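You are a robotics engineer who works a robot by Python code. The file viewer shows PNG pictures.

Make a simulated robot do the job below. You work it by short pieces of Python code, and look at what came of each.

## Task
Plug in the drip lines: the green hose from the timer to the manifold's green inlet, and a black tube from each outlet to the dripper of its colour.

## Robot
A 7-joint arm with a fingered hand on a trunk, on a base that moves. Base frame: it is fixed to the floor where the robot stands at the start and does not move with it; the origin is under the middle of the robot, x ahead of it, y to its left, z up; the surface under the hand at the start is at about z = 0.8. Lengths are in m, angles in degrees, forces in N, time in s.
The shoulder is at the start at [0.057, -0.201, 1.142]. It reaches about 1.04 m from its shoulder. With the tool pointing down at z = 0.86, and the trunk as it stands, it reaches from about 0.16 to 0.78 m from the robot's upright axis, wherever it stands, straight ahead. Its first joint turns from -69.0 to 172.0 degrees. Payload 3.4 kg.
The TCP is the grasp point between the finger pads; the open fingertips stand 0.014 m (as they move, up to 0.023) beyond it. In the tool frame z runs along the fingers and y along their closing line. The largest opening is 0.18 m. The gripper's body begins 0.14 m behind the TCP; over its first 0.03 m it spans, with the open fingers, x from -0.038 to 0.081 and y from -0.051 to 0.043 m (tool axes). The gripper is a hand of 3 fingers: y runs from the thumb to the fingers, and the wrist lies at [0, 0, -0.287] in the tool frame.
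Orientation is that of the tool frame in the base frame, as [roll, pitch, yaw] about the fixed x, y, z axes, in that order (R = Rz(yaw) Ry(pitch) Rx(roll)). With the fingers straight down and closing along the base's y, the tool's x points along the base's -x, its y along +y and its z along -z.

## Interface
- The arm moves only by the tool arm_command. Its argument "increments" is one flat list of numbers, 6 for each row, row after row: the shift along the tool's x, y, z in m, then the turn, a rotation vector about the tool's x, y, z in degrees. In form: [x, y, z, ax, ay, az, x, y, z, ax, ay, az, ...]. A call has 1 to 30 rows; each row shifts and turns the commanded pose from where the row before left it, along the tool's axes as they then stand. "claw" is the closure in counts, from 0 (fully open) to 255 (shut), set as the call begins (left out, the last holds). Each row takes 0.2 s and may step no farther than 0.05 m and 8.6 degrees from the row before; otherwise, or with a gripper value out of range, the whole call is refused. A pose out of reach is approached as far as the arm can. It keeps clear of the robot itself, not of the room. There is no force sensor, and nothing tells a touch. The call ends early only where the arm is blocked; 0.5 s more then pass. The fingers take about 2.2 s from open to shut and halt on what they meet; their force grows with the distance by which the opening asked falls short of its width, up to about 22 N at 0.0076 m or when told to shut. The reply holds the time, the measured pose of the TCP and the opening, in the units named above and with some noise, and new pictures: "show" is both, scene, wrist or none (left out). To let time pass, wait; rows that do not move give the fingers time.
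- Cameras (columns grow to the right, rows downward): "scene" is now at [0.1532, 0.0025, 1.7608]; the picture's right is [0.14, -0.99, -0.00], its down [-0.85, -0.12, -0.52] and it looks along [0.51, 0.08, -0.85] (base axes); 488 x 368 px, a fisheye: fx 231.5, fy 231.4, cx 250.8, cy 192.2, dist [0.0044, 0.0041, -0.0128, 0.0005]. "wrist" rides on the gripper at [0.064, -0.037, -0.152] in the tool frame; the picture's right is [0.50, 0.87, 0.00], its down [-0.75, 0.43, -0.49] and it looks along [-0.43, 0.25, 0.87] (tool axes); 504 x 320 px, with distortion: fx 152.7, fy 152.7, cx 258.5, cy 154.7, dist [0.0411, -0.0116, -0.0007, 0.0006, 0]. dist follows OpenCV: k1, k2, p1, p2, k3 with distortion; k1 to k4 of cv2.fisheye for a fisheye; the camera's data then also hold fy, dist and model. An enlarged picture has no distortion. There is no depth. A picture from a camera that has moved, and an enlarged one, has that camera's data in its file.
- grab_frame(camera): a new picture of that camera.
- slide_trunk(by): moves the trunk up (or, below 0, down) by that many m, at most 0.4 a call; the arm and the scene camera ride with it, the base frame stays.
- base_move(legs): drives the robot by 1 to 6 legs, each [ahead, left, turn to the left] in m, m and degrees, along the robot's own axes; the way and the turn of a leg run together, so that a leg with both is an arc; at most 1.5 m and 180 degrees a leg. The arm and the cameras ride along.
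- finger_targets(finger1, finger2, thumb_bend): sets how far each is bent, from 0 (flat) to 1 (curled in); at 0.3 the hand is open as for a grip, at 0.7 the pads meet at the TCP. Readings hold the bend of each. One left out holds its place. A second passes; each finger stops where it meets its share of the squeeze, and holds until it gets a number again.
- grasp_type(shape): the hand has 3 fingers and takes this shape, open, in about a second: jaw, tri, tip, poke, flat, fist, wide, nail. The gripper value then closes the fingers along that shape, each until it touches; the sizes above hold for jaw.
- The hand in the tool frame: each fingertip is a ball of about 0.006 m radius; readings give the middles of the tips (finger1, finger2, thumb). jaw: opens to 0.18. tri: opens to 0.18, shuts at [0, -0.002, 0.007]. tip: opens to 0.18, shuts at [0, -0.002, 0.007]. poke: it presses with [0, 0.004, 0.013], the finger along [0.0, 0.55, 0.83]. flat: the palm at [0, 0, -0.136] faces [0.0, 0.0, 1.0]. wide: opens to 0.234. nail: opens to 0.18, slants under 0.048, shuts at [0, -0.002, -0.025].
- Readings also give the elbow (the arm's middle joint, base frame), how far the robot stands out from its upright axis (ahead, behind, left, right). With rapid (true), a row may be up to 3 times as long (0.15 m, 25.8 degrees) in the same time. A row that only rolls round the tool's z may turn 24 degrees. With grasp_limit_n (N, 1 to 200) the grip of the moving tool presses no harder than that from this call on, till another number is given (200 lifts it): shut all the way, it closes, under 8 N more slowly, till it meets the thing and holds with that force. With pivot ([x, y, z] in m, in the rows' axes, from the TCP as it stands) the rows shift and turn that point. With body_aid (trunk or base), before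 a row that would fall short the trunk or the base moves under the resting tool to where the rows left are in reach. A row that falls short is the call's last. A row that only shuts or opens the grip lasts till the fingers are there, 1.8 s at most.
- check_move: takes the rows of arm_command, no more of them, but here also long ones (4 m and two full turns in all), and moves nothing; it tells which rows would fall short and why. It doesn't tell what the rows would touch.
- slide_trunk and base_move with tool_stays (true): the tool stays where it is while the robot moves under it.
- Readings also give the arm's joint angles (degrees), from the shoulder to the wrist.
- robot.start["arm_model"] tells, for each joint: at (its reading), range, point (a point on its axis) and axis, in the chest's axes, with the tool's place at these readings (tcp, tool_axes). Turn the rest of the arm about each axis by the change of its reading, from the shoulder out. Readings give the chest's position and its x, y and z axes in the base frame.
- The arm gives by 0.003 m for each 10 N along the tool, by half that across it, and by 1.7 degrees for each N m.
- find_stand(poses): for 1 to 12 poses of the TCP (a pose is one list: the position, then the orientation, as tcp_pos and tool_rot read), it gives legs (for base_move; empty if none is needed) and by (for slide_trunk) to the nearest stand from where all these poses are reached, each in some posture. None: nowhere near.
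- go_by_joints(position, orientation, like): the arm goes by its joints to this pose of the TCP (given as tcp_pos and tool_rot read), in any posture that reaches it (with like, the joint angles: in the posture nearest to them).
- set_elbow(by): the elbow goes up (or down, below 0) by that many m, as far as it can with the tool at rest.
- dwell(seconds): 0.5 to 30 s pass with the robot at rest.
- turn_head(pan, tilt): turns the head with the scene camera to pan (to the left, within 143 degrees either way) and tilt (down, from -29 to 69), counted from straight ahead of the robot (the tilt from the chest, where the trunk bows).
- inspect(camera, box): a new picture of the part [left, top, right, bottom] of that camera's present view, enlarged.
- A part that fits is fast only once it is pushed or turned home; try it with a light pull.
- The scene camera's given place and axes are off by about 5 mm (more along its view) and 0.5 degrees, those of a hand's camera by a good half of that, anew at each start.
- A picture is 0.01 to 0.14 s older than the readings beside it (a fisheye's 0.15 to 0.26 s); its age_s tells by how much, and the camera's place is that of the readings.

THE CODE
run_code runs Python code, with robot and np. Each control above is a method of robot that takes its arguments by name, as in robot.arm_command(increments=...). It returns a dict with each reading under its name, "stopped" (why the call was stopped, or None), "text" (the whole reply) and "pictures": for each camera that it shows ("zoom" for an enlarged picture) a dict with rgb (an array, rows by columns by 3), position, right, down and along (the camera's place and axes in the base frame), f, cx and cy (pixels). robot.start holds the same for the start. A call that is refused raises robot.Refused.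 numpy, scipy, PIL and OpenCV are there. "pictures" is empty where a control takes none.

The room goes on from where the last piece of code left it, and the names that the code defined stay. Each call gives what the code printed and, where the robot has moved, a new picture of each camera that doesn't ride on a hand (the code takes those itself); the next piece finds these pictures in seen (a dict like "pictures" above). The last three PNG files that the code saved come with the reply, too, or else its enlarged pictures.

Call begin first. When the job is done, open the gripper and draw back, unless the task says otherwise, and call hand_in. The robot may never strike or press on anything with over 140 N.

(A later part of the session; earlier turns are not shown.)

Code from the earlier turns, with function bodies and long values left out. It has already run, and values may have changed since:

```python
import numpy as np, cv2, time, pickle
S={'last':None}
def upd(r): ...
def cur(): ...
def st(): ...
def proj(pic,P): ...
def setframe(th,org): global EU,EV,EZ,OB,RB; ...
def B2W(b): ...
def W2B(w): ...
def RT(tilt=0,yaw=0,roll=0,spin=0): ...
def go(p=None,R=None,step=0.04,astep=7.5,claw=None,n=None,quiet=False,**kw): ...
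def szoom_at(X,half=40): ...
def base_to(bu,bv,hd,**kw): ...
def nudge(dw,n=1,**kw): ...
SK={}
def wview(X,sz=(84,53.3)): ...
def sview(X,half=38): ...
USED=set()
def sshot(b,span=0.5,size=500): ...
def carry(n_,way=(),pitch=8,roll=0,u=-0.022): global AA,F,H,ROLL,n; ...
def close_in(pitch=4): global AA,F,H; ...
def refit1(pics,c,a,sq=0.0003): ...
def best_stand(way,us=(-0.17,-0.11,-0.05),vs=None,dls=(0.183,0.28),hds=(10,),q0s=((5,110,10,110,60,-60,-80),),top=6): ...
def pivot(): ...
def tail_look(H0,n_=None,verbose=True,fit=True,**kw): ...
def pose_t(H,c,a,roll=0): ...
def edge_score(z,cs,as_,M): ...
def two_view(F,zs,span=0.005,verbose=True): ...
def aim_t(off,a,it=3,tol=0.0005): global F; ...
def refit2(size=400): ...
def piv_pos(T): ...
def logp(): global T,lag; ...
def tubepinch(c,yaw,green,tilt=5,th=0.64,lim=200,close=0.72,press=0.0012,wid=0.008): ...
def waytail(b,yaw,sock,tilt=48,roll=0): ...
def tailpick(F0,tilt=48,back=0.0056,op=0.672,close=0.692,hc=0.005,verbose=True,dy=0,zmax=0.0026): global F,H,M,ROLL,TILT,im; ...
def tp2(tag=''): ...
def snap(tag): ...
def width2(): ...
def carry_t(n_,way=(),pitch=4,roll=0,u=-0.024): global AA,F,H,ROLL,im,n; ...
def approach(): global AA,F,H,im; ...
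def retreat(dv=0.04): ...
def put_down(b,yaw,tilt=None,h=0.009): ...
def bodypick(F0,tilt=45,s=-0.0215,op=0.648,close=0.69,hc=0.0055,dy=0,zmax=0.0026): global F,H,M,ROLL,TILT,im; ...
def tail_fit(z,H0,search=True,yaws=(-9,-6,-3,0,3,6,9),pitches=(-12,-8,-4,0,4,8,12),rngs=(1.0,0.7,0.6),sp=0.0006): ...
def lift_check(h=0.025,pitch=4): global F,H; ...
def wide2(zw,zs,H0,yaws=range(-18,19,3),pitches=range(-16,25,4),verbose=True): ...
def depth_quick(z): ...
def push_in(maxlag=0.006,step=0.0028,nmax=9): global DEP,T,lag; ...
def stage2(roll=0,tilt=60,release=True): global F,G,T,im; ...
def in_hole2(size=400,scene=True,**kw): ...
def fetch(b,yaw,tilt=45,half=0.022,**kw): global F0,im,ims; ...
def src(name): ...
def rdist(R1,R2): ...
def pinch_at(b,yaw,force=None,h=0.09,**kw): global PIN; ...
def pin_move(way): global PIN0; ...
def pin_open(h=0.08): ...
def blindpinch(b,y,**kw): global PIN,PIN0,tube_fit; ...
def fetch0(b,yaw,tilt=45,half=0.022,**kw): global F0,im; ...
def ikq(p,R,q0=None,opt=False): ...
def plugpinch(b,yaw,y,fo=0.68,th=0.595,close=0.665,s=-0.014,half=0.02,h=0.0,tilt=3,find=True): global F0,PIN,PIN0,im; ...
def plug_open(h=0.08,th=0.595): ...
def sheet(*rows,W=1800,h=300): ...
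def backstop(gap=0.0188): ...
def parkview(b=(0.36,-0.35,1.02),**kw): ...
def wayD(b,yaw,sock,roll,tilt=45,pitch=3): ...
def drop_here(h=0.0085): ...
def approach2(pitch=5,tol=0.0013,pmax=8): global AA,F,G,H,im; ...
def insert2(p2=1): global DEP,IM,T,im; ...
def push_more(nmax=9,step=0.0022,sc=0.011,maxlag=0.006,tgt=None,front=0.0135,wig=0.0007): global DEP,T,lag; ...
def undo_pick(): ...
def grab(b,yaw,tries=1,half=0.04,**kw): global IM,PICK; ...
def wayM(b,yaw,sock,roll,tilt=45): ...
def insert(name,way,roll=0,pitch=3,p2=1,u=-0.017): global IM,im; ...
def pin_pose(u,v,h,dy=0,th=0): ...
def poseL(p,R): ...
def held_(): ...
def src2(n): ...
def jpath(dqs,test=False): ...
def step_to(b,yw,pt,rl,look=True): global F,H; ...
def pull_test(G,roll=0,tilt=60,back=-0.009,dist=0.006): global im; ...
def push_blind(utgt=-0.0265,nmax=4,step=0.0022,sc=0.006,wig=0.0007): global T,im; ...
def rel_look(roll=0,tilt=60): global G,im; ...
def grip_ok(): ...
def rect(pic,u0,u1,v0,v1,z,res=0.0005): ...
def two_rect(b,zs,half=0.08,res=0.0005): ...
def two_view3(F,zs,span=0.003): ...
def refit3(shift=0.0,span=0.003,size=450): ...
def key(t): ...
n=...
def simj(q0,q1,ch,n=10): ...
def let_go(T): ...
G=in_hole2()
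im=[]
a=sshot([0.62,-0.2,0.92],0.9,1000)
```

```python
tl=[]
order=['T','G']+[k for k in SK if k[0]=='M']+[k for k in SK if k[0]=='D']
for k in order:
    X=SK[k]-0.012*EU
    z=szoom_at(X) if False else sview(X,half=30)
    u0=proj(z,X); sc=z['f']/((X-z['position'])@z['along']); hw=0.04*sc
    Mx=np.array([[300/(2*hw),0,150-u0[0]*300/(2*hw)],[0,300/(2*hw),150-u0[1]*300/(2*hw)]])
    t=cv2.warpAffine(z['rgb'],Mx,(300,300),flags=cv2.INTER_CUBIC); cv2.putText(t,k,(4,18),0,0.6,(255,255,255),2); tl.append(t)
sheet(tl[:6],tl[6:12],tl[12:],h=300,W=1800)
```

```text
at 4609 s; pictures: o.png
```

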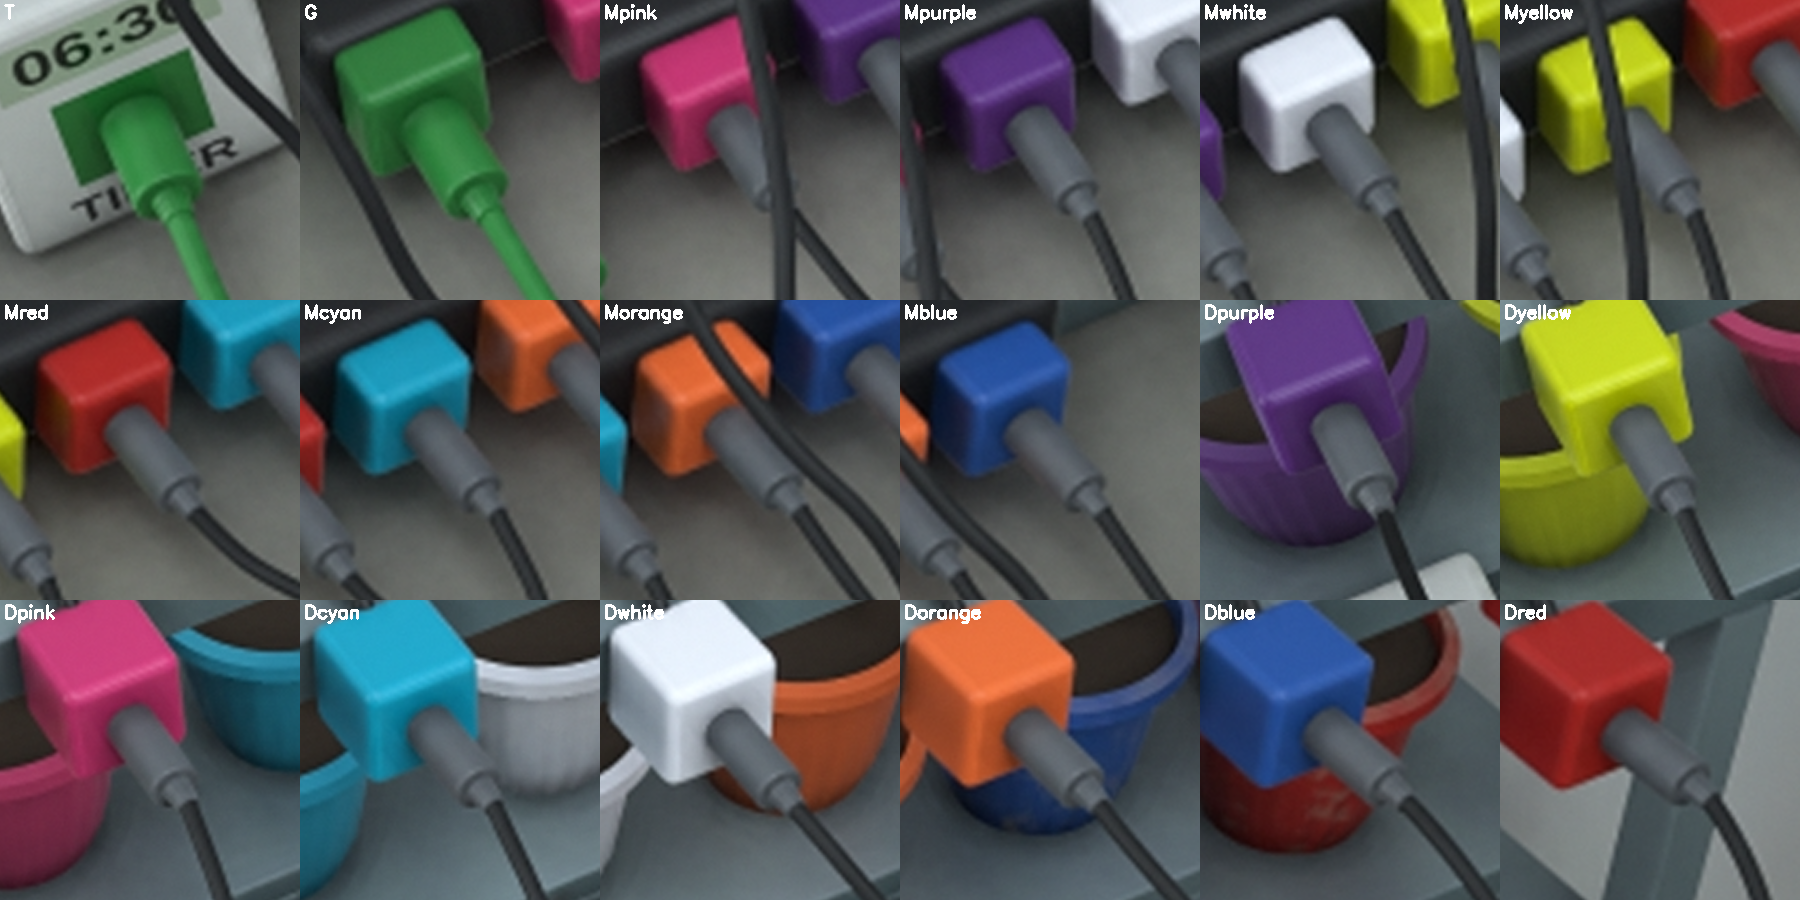

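```python
upd(robot.slide_trunk(by=0.12))
r=go(B2W([0.35,-0.25,1.17]),RT(5,135,0,0),step=0.04,astep=8); st()
def top_tile(k,size=300,span=0.06):
    X=SK[k]-0.012*EU; z=wview(X)
    a=proj(z,X); b=proj(z,X+0.01*EU); d=b-a; ang=np.degrees(np.arctan2(d[0],-d[1]))
    sc=z['f']/((X-z['position'])@z['along']); Mx=cv2.getRotationMatrix2D((float(a[0]),float(a[1])),ang,size/(span*sc)); Mx[:,2]+=size/2-a
    t=cv2.warpAffine(z['rgb'],Mx,(size,size),flags=cv2.INTER_CUBIC); cv2.putText(t,k,(4,size-8),0,0.6,(255,255,255),2); return t
TT={}
for v,ks in ((0.12,['T','Dpurple','Dyellow']),(-0.04,['G','Mpink','Mpurple','Dpink']),(-0.19,['Mwhite','Myellow','Mred','Dcyan'])):
    r=go(B2W([0.56,v,1.13]),RT(5,180,0,0),step=0.04,astep=8); print(r['ok'],S['last']['joint angles'])
    for k in ks:
        try: TT[k]=top_tile(k)
        except Exception as e: print(k,e)
L_t=list(TT.values()); sheet(L_t[:6],L_t[6:],h=300,W=1800)
```

```text
OFF by 0.0973 m 19.9 deg time: 4613.1 | tcp_pos: [0.3553, -0.2859, 1.1699] | tool_rot: [-169.5, 0.5, -52.0] | width: 0.0338 | shape: fingers | bend: [0.64, 0.64, 0.57] | fingertips: [[0.0176, 0.0097, 0.0077], [-0.0171, 0.0089, 0.0089], [
t 4613.1 p [0.3553, -0.2859, 1.1699] rot [-169.5, 0.5, -52.0] w 0.0338 q [-61.7, 79.8, 98.9, 82.4, -93.4, 116.2, -36.6] base [-0.1684, 0.2212, 18.9] trunk [-0.371, 0.171]
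True [-65.4, 146.8, 66.8, 53.9, -66.7, 97.4, -62.2]
Dpurple 'NoneType' object is not subscriptable
True [-58.0, 137.1, 51.2, 51.2, -62.1, 96.1, -78.7]
True [-57.7, 132.1, 43.4, 36.8, -61.2, 98.1, -98.5]
Dcyan 'NoneType' object is not subscriptable
at 4621 s; pictures: scene, o.png
```

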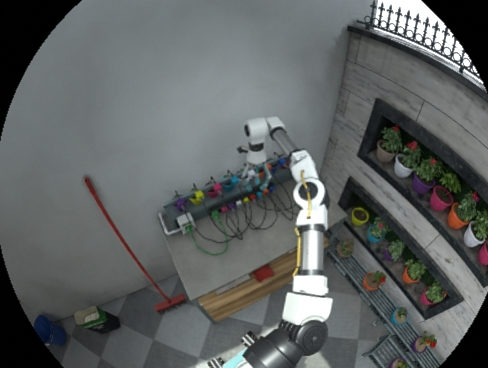

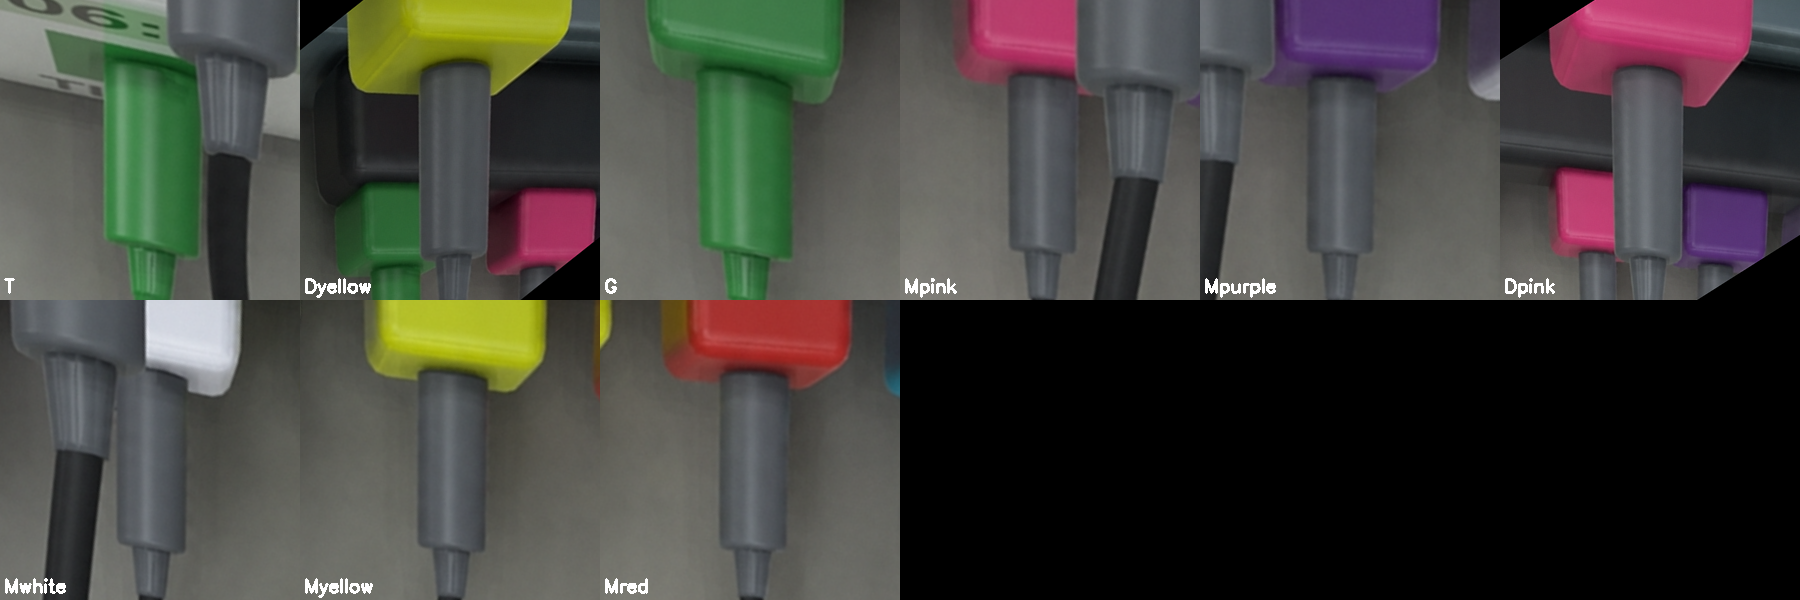

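```python
TT={}
def look_at(v,ks):
    r=go(B2W([0.56,v,1.135]),RT(5,180,0,0),step=0.04,astep=8); print(r['ok'],S['last']['joint angles'])
    for k in ks:
        try: TT[k]=top_tile(k)
        except Exception as e: print(k,e)
    return r['ok']
look_at(-0.12,['Dcyan','Mwhite']) and look_at(0.21,['Dpurple']) and look_at(0.0,[])
base_to(-0.13,0.0,10); upd(robot.dwell(seconds=2)); st(); print(W2B(cur()[0]))
look_at(-0.24,['Dwhite','Mcyan']) and look_at(-0.35,['Dorange','Morange','Mblue']) and look_at(-0.45,['Dblue'])
L_t=list(TT.values()); sheet(L_t[:6],L_t[6:],h=300,W=1800)
```

```text
True [-54.8, 133.8, 43.5, 46.5, -59.8, 96.2, -88.7]
OFF by 0.0978 m 0.2 deg time: 4623.9 | tcp_pos: [0.5339, 0.1969, 1.1371] | tool_rot: [179.9, 4.9, 8.8] | width: 0.0338 | shape: fingers | bend: [0.64, 0.64, 0.57] | fingertips: [[0.0176, 0.0097, 0.0077], [-0.0171, 0.0089, 0.0089], [-0.0
False [-65.7, 146.6, 68.7, 53.0, -68.1, 99.1, -62.7]
Dpurple 'NoneType' object is not subscriptable
base [-0.127  -0.0015 10.23  ]
t 4630.1 p [0.5755, -0.0498, 1.1358] rot [-179.9, 5.0, 8.8] w 0.0338 q [-65.7, 146.7, 68.6, 53.0, -68.0, 99.1, -62.7] base [-0.1254, -0.0218, 18.8] trunk [-0.369, 0.173]
[ 0.5609 -0.1379  1.1358]
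True [-59.0, 139.2, 54.5, 54.0, -62.4, 95.9, -73.2]
True [-55.5, 134.1, 46.5, 48.7, -61.3, 96.4, -85.3]
True [-55.6, 131.4, 42.6, 37.2, -61.6, 99.0, -99.1]
at 4636 s; pictures: scene, o.png
```

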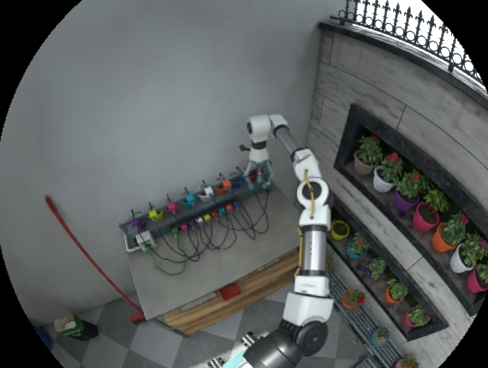

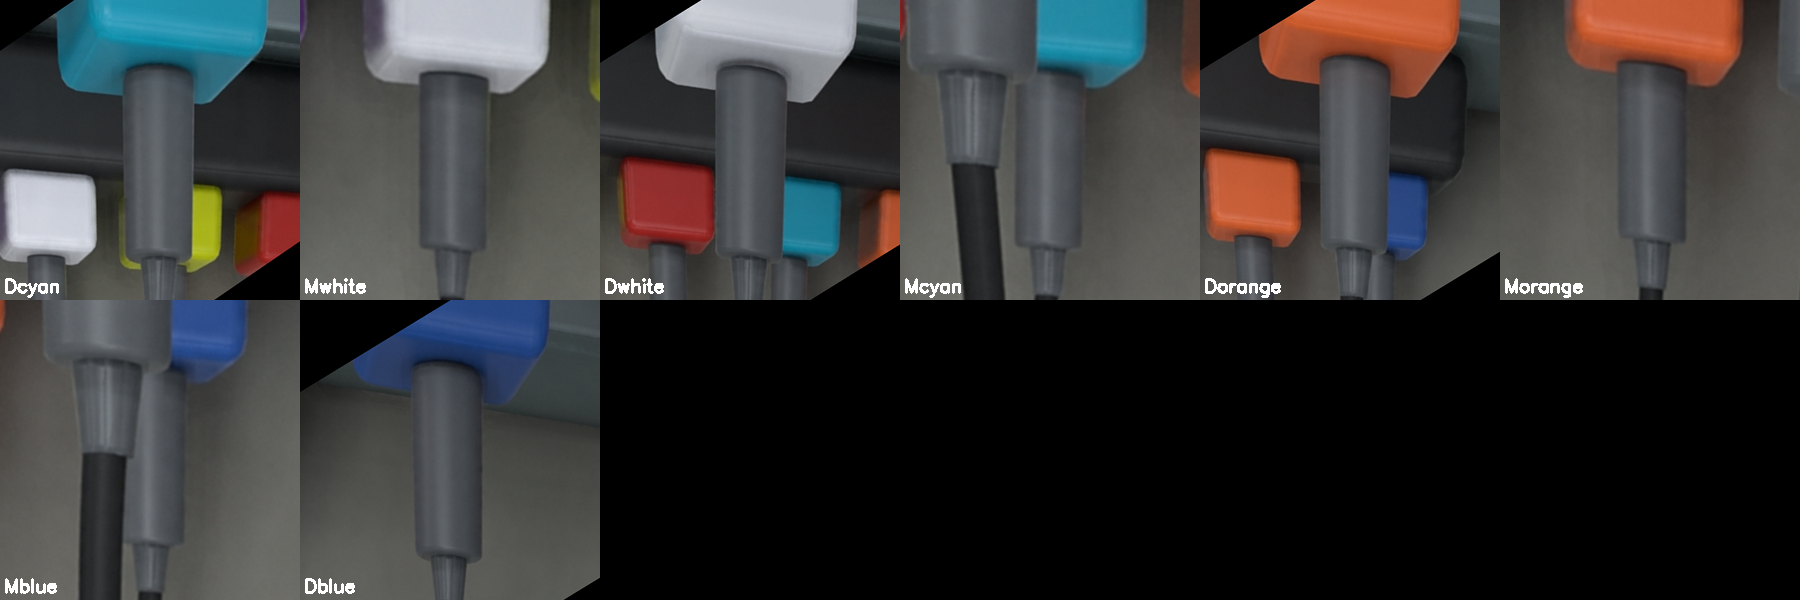

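```python
TT={}
r=go(B2W([0.55,-0.50,1.135]),RT(5,150,0,0),step=0.04,astep=8); print(r['ok'],S['last']['joint angles'])
for k in ('Dred','Mblue'):
    try: TT[k]=top_tile(k)
    except Exception as e: print(k,e)
r=go(B2W([0.50,-0.22,1.15]),RT(5,180,0,0),step=0.04,astep=8); print(r['ok'])
base_to(-0.13,0.40,10); upd(robot.dwell(seconds=2)); st(); print(W2B(cur()[0]))
look_at(0.21,['Dpurple','T'])
L_t=list(TT.values()); sheet(L_t,h=300,W=1800)
```

```text
True [-56.4, 129.5, 39.4, 30.1, -58.5, 99.8, -78.0]
Dred 'NoneType' object is not subscriptable
Mblue 'NoneType' object is not subscriptable
True
base [-0.1272  0.402   9.43  ]
t 4646.0 p [0.4606, 0.2556, 1.1494] rot [-180.0, 4.9, 8.1] w 0.0338 q [-48.1, 136.0, 46.0, 70.8, -57.6, 92.0, -64.5] base [-0.1876, 0.3773, 18.3] trunk [-0.37, 0.173]
[0.4945 0.1815 1.1494]
True [-56.7, 146.5, 45.9, 53.0, -53.3, 92.3, -72.2]
at 4648 s; pictures: scene, o.png
```

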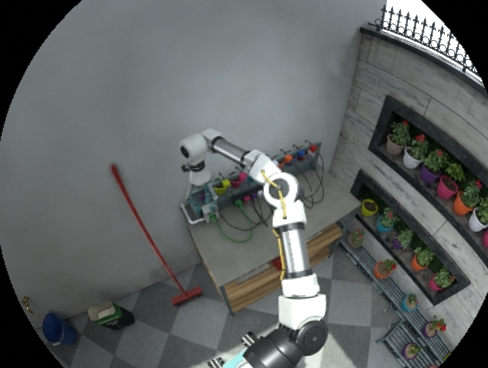

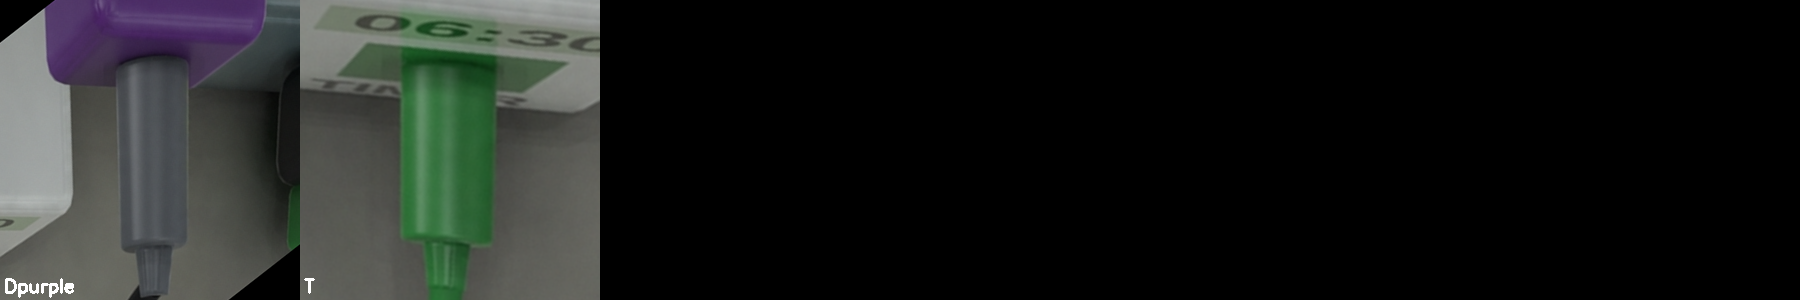

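```python
r=go(B2W([0.38,0.08,1.15]),RT(5,170,0,0),step=0.04); print(r['ok'])
base_to(-0.36,0.22,10)
upd(robot.arm_command(increments=[0,0,0,0,0,0]*3,claw=0)); upd(robot.dwell(seconds=4)); st(); print(W2B(cur()[0]))
r=go(B2W([0.05,-0.25,1.05]),cur()[1],step=0.04); st()
a=sshot([0.62,-0.2,0.92],1.0,900); sheet([a],h=900,W=1300)
```

```text
True
base [-0.3557  0.2243  9.33  ]
t 4661.0 p [0.1656, -0.0775, 1.1488] rot [-179.7, 5.0, -1.2] w 0.1797 q [-30.8, 113.9, 40.0, 92.2, -66.9, 98.1, -52.8] base [-0.3895, 0.1634, 18.2] trunk [-0.37, 0.172]
[ 0.1517 -0.1021  1.1488]
t 4662.8 p [0.0878, -0.2403, 1.0504] rot [-179.6, 5.0, -1.2] w 0.1797 q [-37.2, 79.6, 59.0, 101.4, -92.4, 115.2, -66.9] base [-0.3896, 0.1634, 18.2] trunk [-0.37, 0.172]
at 4663 s; pictures: scene, o.png
```

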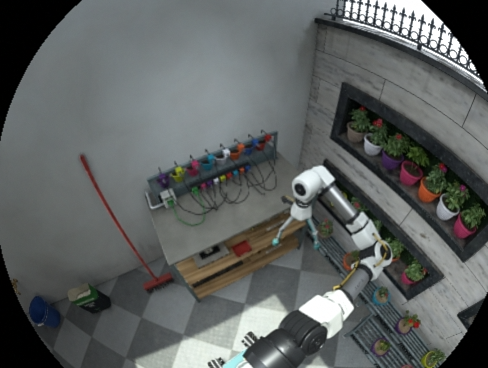

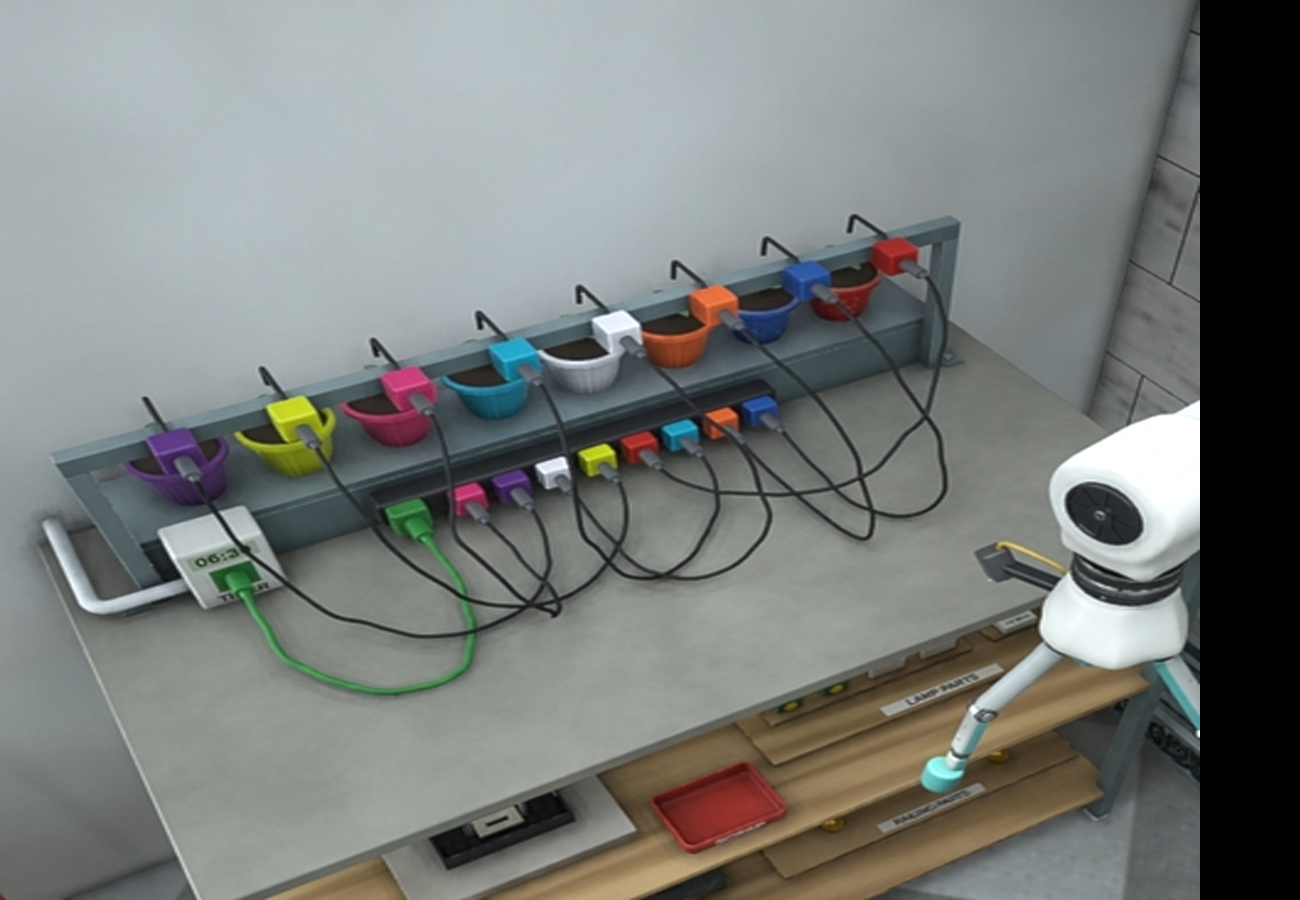

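Request:
hand_in()

```text
Handed in.
```

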